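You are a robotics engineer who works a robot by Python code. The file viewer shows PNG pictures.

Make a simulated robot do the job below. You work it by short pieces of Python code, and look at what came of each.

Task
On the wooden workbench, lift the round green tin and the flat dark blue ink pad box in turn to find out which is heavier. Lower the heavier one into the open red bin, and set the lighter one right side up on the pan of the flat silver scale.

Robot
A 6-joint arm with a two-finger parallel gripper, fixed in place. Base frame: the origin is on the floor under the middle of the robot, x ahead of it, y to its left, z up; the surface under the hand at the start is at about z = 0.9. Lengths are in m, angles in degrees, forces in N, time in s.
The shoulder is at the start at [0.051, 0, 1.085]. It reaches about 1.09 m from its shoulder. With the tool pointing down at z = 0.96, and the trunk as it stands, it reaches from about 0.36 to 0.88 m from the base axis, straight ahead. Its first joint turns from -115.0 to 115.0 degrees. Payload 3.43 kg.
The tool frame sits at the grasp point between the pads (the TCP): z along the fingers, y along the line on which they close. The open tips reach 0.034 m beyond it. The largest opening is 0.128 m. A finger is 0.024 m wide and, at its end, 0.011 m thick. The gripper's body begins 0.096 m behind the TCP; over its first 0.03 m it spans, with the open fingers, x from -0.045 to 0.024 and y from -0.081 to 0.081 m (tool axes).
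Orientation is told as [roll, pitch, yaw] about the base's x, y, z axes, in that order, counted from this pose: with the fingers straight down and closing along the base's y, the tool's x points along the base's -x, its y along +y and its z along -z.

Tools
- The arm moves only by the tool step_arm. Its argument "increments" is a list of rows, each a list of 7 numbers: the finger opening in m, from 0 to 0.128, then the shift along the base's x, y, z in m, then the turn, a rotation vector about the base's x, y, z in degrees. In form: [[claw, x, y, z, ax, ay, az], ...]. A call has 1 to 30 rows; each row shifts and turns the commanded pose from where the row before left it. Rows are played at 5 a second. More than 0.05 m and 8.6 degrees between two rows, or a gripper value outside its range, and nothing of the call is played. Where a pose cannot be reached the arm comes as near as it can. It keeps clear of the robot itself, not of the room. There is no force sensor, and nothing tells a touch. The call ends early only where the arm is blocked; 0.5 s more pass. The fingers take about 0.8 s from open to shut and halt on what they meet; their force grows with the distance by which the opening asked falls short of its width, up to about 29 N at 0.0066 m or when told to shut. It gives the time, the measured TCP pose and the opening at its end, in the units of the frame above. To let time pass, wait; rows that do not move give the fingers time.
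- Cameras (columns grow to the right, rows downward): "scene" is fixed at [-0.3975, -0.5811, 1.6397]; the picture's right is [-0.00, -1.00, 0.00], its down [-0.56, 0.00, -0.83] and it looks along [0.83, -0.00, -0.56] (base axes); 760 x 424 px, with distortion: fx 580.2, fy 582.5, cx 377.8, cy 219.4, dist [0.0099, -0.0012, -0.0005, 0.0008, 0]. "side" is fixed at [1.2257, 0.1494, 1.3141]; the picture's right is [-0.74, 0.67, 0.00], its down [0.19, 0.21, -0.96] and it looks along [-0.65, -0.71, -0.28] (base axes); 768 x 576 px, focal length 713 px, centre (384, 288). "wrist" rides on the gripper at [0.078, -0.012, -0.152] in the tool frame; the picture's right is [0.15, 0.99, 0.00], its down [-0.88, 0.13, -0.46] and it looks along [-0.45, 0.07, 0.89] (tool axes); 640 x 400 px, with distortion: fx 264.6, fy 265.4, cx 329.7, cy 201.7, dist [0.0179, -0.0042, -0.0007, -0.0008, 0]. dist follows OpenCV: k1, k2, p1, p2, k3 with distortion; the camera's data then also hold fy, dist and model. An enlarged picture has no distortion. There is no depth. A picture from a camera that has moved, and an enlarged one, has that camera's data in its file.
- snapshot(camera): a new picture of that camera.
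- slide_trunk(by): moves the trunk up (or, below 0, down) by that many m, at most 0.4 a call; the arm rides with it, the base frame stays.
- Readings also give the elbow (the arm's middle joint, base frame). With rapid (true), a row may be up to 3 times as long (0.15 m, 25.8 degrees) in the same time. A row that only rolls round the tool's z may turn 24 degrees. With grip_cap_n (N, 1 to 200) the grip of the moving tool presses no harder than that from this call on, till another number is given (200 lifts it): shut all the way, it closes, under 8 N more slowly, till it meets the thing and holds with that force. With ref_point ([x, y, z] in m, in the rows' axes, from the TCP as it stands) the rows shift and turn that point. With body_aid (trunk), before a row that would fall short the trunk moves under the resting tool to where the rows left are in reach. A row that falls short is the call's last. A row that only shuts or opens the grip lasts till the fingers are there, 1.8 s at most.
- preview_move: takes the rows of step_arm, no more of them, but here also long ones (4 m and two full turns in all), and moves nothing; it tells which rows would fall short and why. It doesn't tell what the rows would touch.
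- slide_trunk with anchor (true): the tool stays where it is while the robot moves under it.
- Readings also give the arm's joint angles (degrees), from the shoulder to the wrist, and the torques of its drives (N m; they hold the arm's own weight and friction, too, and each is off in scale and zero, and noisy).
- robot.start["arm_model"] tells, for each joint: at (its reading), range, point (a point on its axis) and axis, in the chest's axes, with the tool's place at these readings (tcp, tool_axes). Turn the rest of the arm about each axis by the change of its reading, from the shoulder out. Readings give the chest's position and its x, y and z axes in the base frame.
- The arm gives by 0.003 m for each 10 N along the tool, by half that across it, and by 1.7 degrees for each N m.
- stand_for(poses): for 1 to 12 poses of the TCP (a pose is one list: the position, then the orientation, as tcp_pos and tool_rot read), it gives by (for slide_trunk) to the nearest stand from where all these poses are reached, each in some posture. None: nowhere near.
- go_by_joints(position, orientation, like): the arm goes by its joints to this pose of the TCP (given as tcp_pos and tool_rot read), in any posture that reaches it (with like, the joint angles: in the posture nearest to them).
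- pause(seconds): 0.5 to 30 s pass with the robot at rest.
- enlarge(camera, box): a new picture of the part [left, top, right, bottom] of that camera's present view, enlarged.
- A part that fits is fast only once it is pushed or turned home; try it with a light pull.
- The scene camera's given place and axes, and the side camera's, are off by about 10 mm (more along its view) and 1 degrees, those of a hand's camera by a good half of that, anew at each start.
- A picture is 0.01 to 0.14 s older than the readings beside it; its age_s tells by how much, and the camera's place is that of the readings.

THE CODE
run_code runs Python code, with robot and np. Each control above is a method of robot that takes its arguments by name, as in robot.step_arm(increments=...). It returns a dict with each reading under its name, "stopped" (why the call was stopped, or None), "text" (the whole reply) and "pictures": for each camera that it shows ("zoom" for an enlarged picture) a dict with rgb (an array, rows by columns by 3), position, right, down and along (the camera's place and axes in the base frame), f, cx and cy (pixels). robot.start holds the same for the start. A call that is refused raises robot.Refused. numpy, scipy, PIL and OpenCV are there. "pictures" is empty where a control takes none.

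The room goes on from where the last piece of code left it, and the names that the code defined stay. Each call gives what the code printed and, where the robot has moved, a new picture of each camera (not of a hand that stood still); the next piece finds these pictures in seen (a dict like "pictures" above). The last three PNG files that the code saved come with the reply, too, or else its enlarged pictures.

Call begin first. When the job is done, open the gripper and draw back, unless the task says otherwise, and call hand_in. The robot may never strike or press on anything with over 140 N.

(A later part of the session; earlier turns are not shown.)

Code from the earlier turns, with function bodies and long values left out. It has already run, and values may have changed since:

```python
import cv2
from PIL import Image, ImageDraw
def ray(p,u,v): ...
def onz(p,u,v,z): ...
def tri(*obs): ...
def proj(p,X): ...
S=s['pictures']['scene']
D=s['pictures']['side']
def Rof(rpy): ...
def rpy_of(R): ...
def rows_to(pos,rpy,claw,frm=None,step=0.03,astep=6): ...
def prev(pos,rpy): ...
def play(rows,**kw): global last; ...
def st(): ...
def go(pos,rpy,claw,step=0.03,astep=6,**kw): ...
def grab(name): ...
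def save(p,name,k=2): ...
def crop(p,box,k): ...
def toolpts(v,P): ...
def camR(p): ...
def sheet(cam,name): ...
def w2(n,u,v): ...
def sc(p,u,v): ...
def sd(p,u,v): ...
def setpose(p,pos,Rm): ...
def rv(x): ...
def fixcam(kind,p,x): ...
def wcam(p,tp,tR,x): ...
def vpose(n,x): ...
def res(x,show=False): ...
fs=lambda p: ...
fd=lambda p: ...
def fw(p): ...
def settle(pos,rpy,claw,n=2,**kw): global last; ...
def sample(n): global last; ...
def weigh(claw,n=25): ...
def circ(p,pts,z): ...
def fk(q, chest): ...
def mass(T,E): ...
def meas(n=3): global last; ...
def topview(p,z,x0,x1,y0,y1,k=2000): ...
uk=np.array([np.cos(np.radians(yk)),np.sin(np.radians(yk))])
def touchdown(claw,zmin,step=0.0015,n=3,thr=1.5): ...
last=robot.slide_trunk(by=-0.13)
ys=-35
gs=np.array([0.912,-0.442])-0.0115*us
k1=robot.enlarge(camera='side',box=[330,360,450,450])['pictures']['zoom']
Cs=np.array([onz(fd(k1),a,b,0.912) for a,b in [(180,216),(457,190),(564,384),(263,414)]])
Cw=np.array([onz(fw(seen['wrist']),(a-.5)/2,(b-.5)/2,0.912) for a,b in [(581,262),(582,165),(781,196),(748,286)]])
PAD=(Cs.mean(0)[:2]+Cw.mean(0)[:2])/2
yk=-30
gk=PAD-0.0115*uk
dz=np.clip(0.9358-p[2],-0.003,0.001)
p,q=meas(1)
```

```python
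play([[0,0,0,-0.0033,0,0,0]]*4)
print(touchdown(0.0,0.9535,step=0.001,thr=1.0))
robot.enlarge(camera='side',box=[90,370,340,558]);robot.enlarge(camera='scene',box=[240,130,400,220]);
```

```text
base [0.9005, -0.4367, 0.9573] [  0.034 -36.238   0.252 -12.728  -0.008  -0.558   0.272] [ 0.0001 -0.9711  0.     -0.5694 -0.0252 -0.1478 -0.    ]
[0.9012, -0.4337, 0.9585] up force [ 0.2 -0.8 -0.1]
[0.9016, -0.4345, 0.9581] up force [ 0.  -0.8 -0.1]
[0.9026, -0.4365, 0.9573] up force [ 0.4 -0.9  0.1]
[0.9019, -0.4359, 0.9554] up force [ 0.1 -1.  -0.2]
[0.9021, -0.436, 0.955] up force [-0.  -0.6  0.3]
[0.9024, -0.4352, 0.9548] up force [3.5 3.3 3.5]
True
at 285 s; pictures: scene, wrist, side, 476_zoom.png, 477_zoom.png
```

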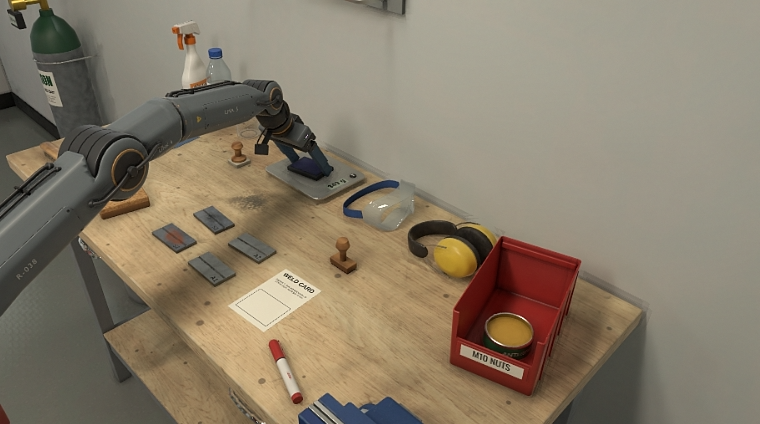

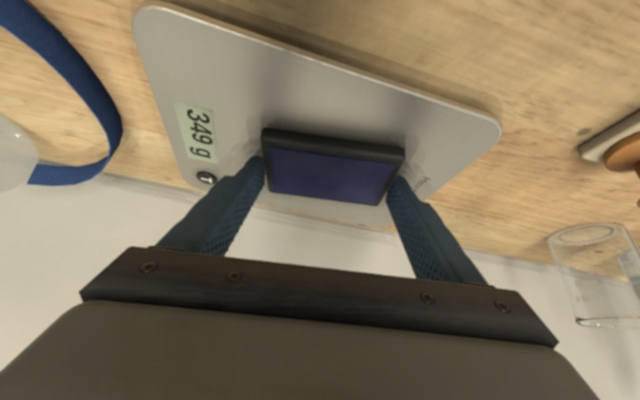

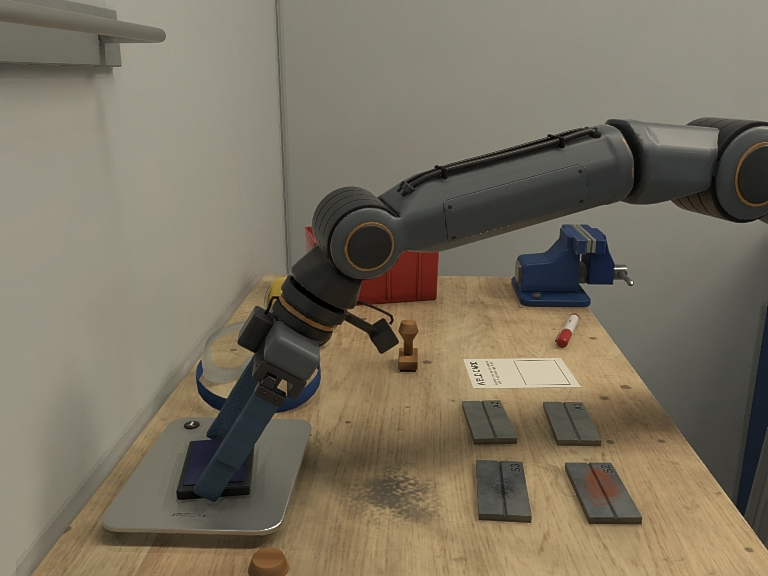

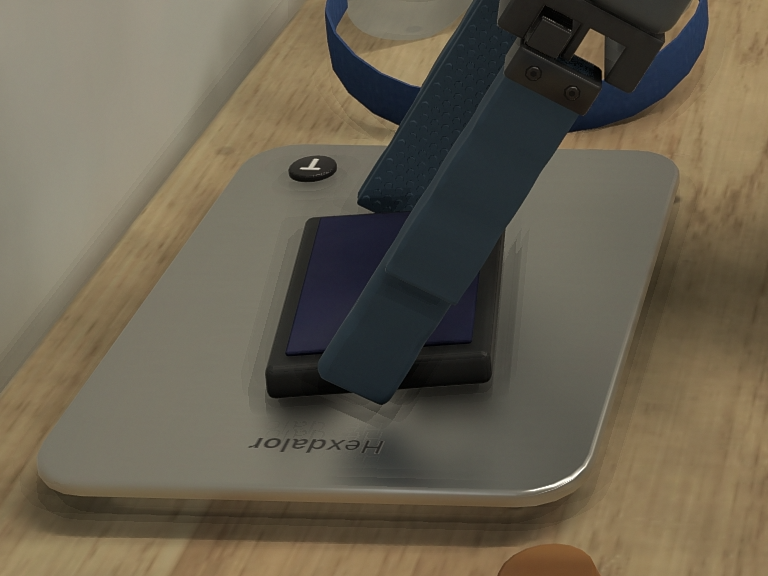

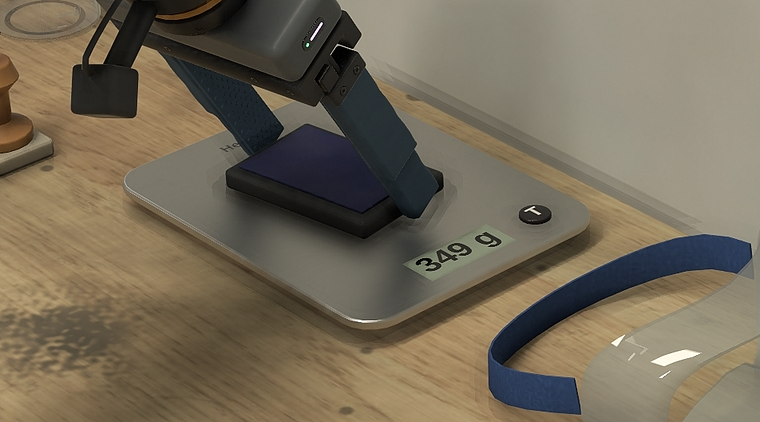

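```python
play([[0.104,0,0,0.0005,0,0,0],[0.11,0,0,0,0,0,0],[0.116,0,0,0,0,0,0],[0.122,0,0,0,0,0,0],[0.122,0,0,0,0,0,0]]);meas(1);st()
assert last['gripper_width']>0.118
play([[0.122,-0.001,0.0007,0.005,0,0,0]]*4+[[0.128,-0.006,0.004,0.012,0,0,0]]*4)
go([0.70,-0.36,1.13],[0,-20,-30],0.128,step=0.02,astep=3)
go([0.45,-0.45,1.28],[0,0,-45],0.128,step=0.03,astep=4)
last=robot.pause(seconds=3)
f1=robot.enlarge(camera='scene',box=[240,130,400,220])['pictures']['zoom'];save(f1,'f1.png',1)
f2=robot.enlarge(camera='scene',box=[410,210,630,400])['pictures']['zoom'];save(f2,'f2.png',1)
sn=robot.snapshot(camera='side')['pictures']['side'];sc_=robot.snapshot(camera='scene')['pictures']['scene']
def dif(a,b): return np.clip(np.abs(cv2.GaussianBlur(a['rgb'].astype(float),(5,5),1)-cv2.GaussianBlur(b['rgb'].astype(float),(5,5),1)).sum(2)*2,0,255).astype(np.uint8)
sh=Image.new('L',(1530,576));sh.paste(Image.fromarray(dif(sn,D)),(0,0));sh.paste(Image.fromarray(dif(sc_,S)),(770,0));sh.save('diff.png')
```

```text
t 287.6 pos [0.9023, -0.4347, 0.9543] rot [-0.1, -32.8, -35.2] w 0.1223 q [25.8, 67.1, 0.0, 34.6, -7.1, 46.1, 12.9] chest [0.05, 0.0004, 1.0858]
t 292.1 pos [0.701, -0.3634, 1.1312] rot [-0.1, -19.6, -30.0] w 0.1279 q [29.1, 29.8, 0.0, 74.3, -0.5, 56.3, 1.2] chest [0.05, 0.0004, 1.0857]
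t 294.8 pos [0.4526, -0.4488, 1.2802] rot [0.1, -0.2, -45.0] w 0.1279 q [48.2, 20.2, 0.0, 66.5, 0.1, 93.2, -3.3] chest [0.0499, 0.0005, 1.0858]
at 298 s; pictures: scene, wrist, side, f1.png, f2.png, diff.png
```

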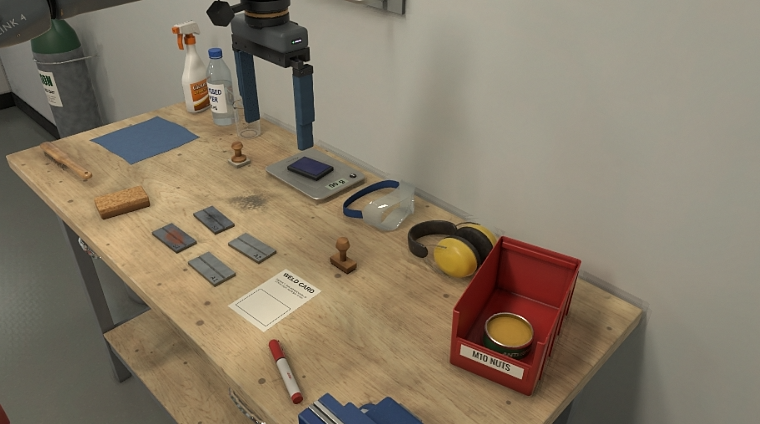

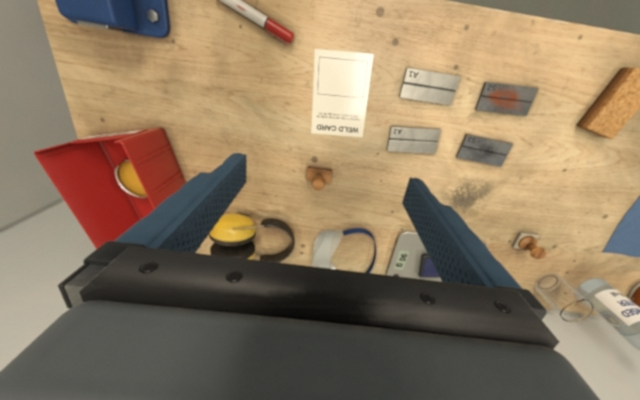

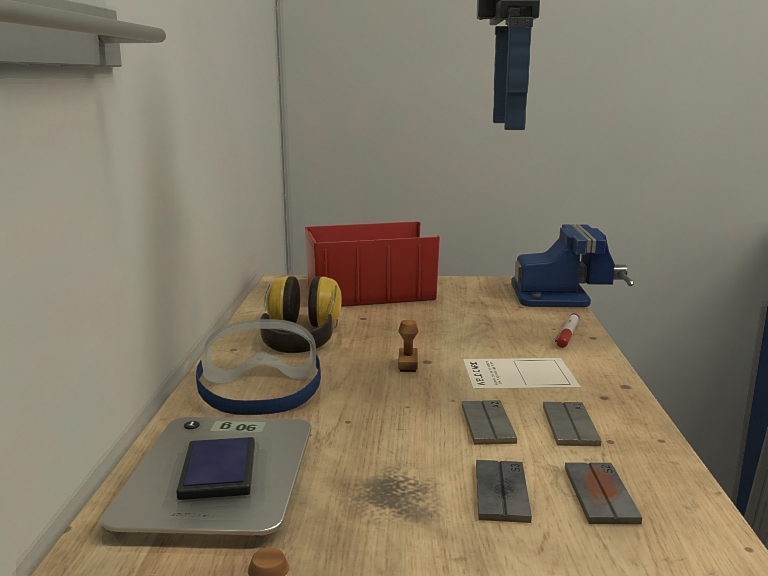

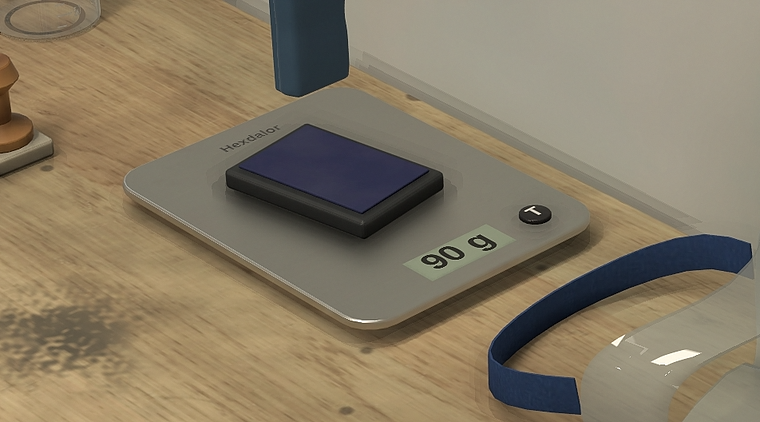

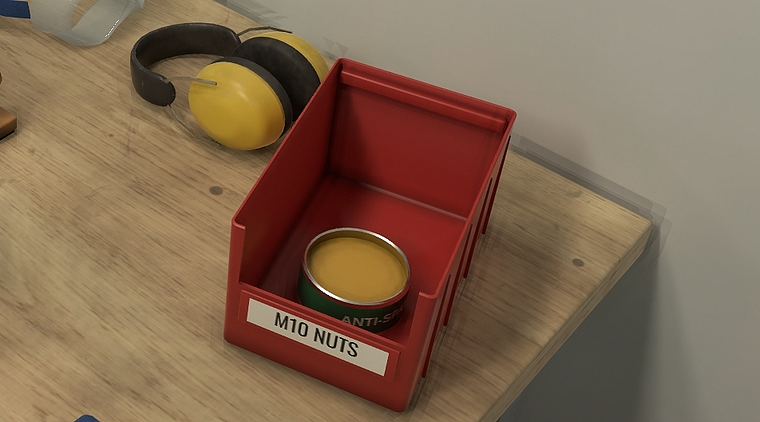

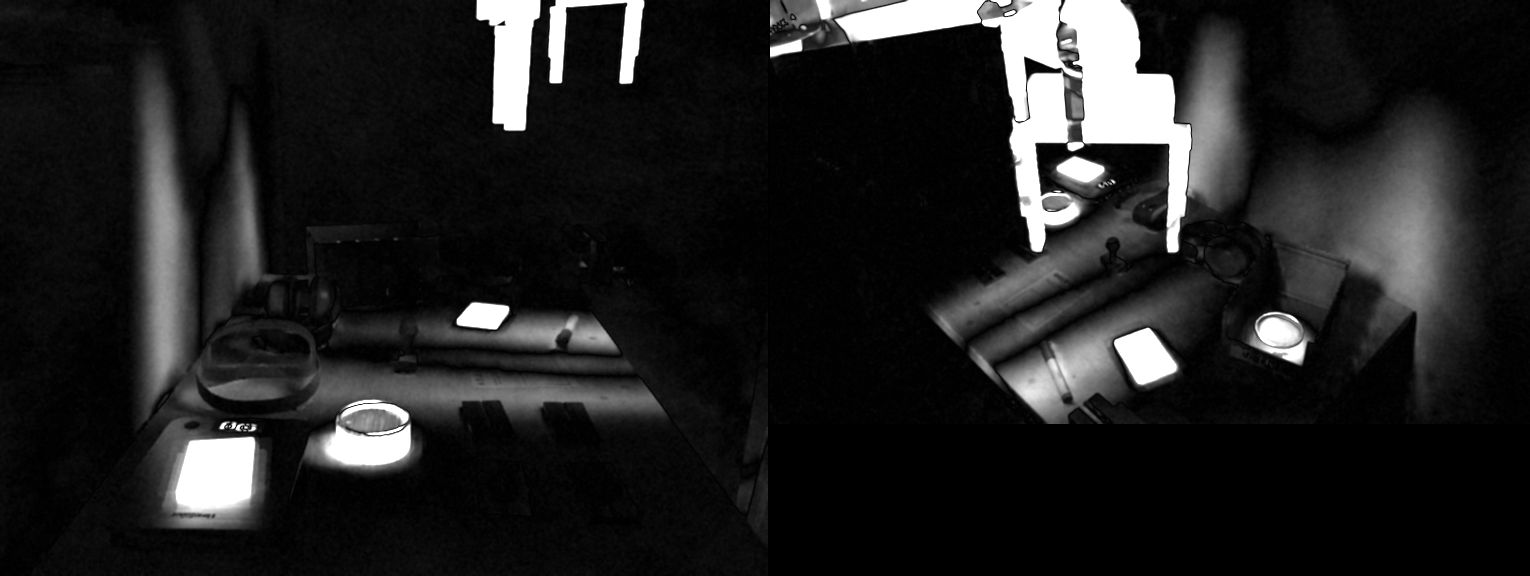

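Request:
hand_in()

```text
Handed in.
```

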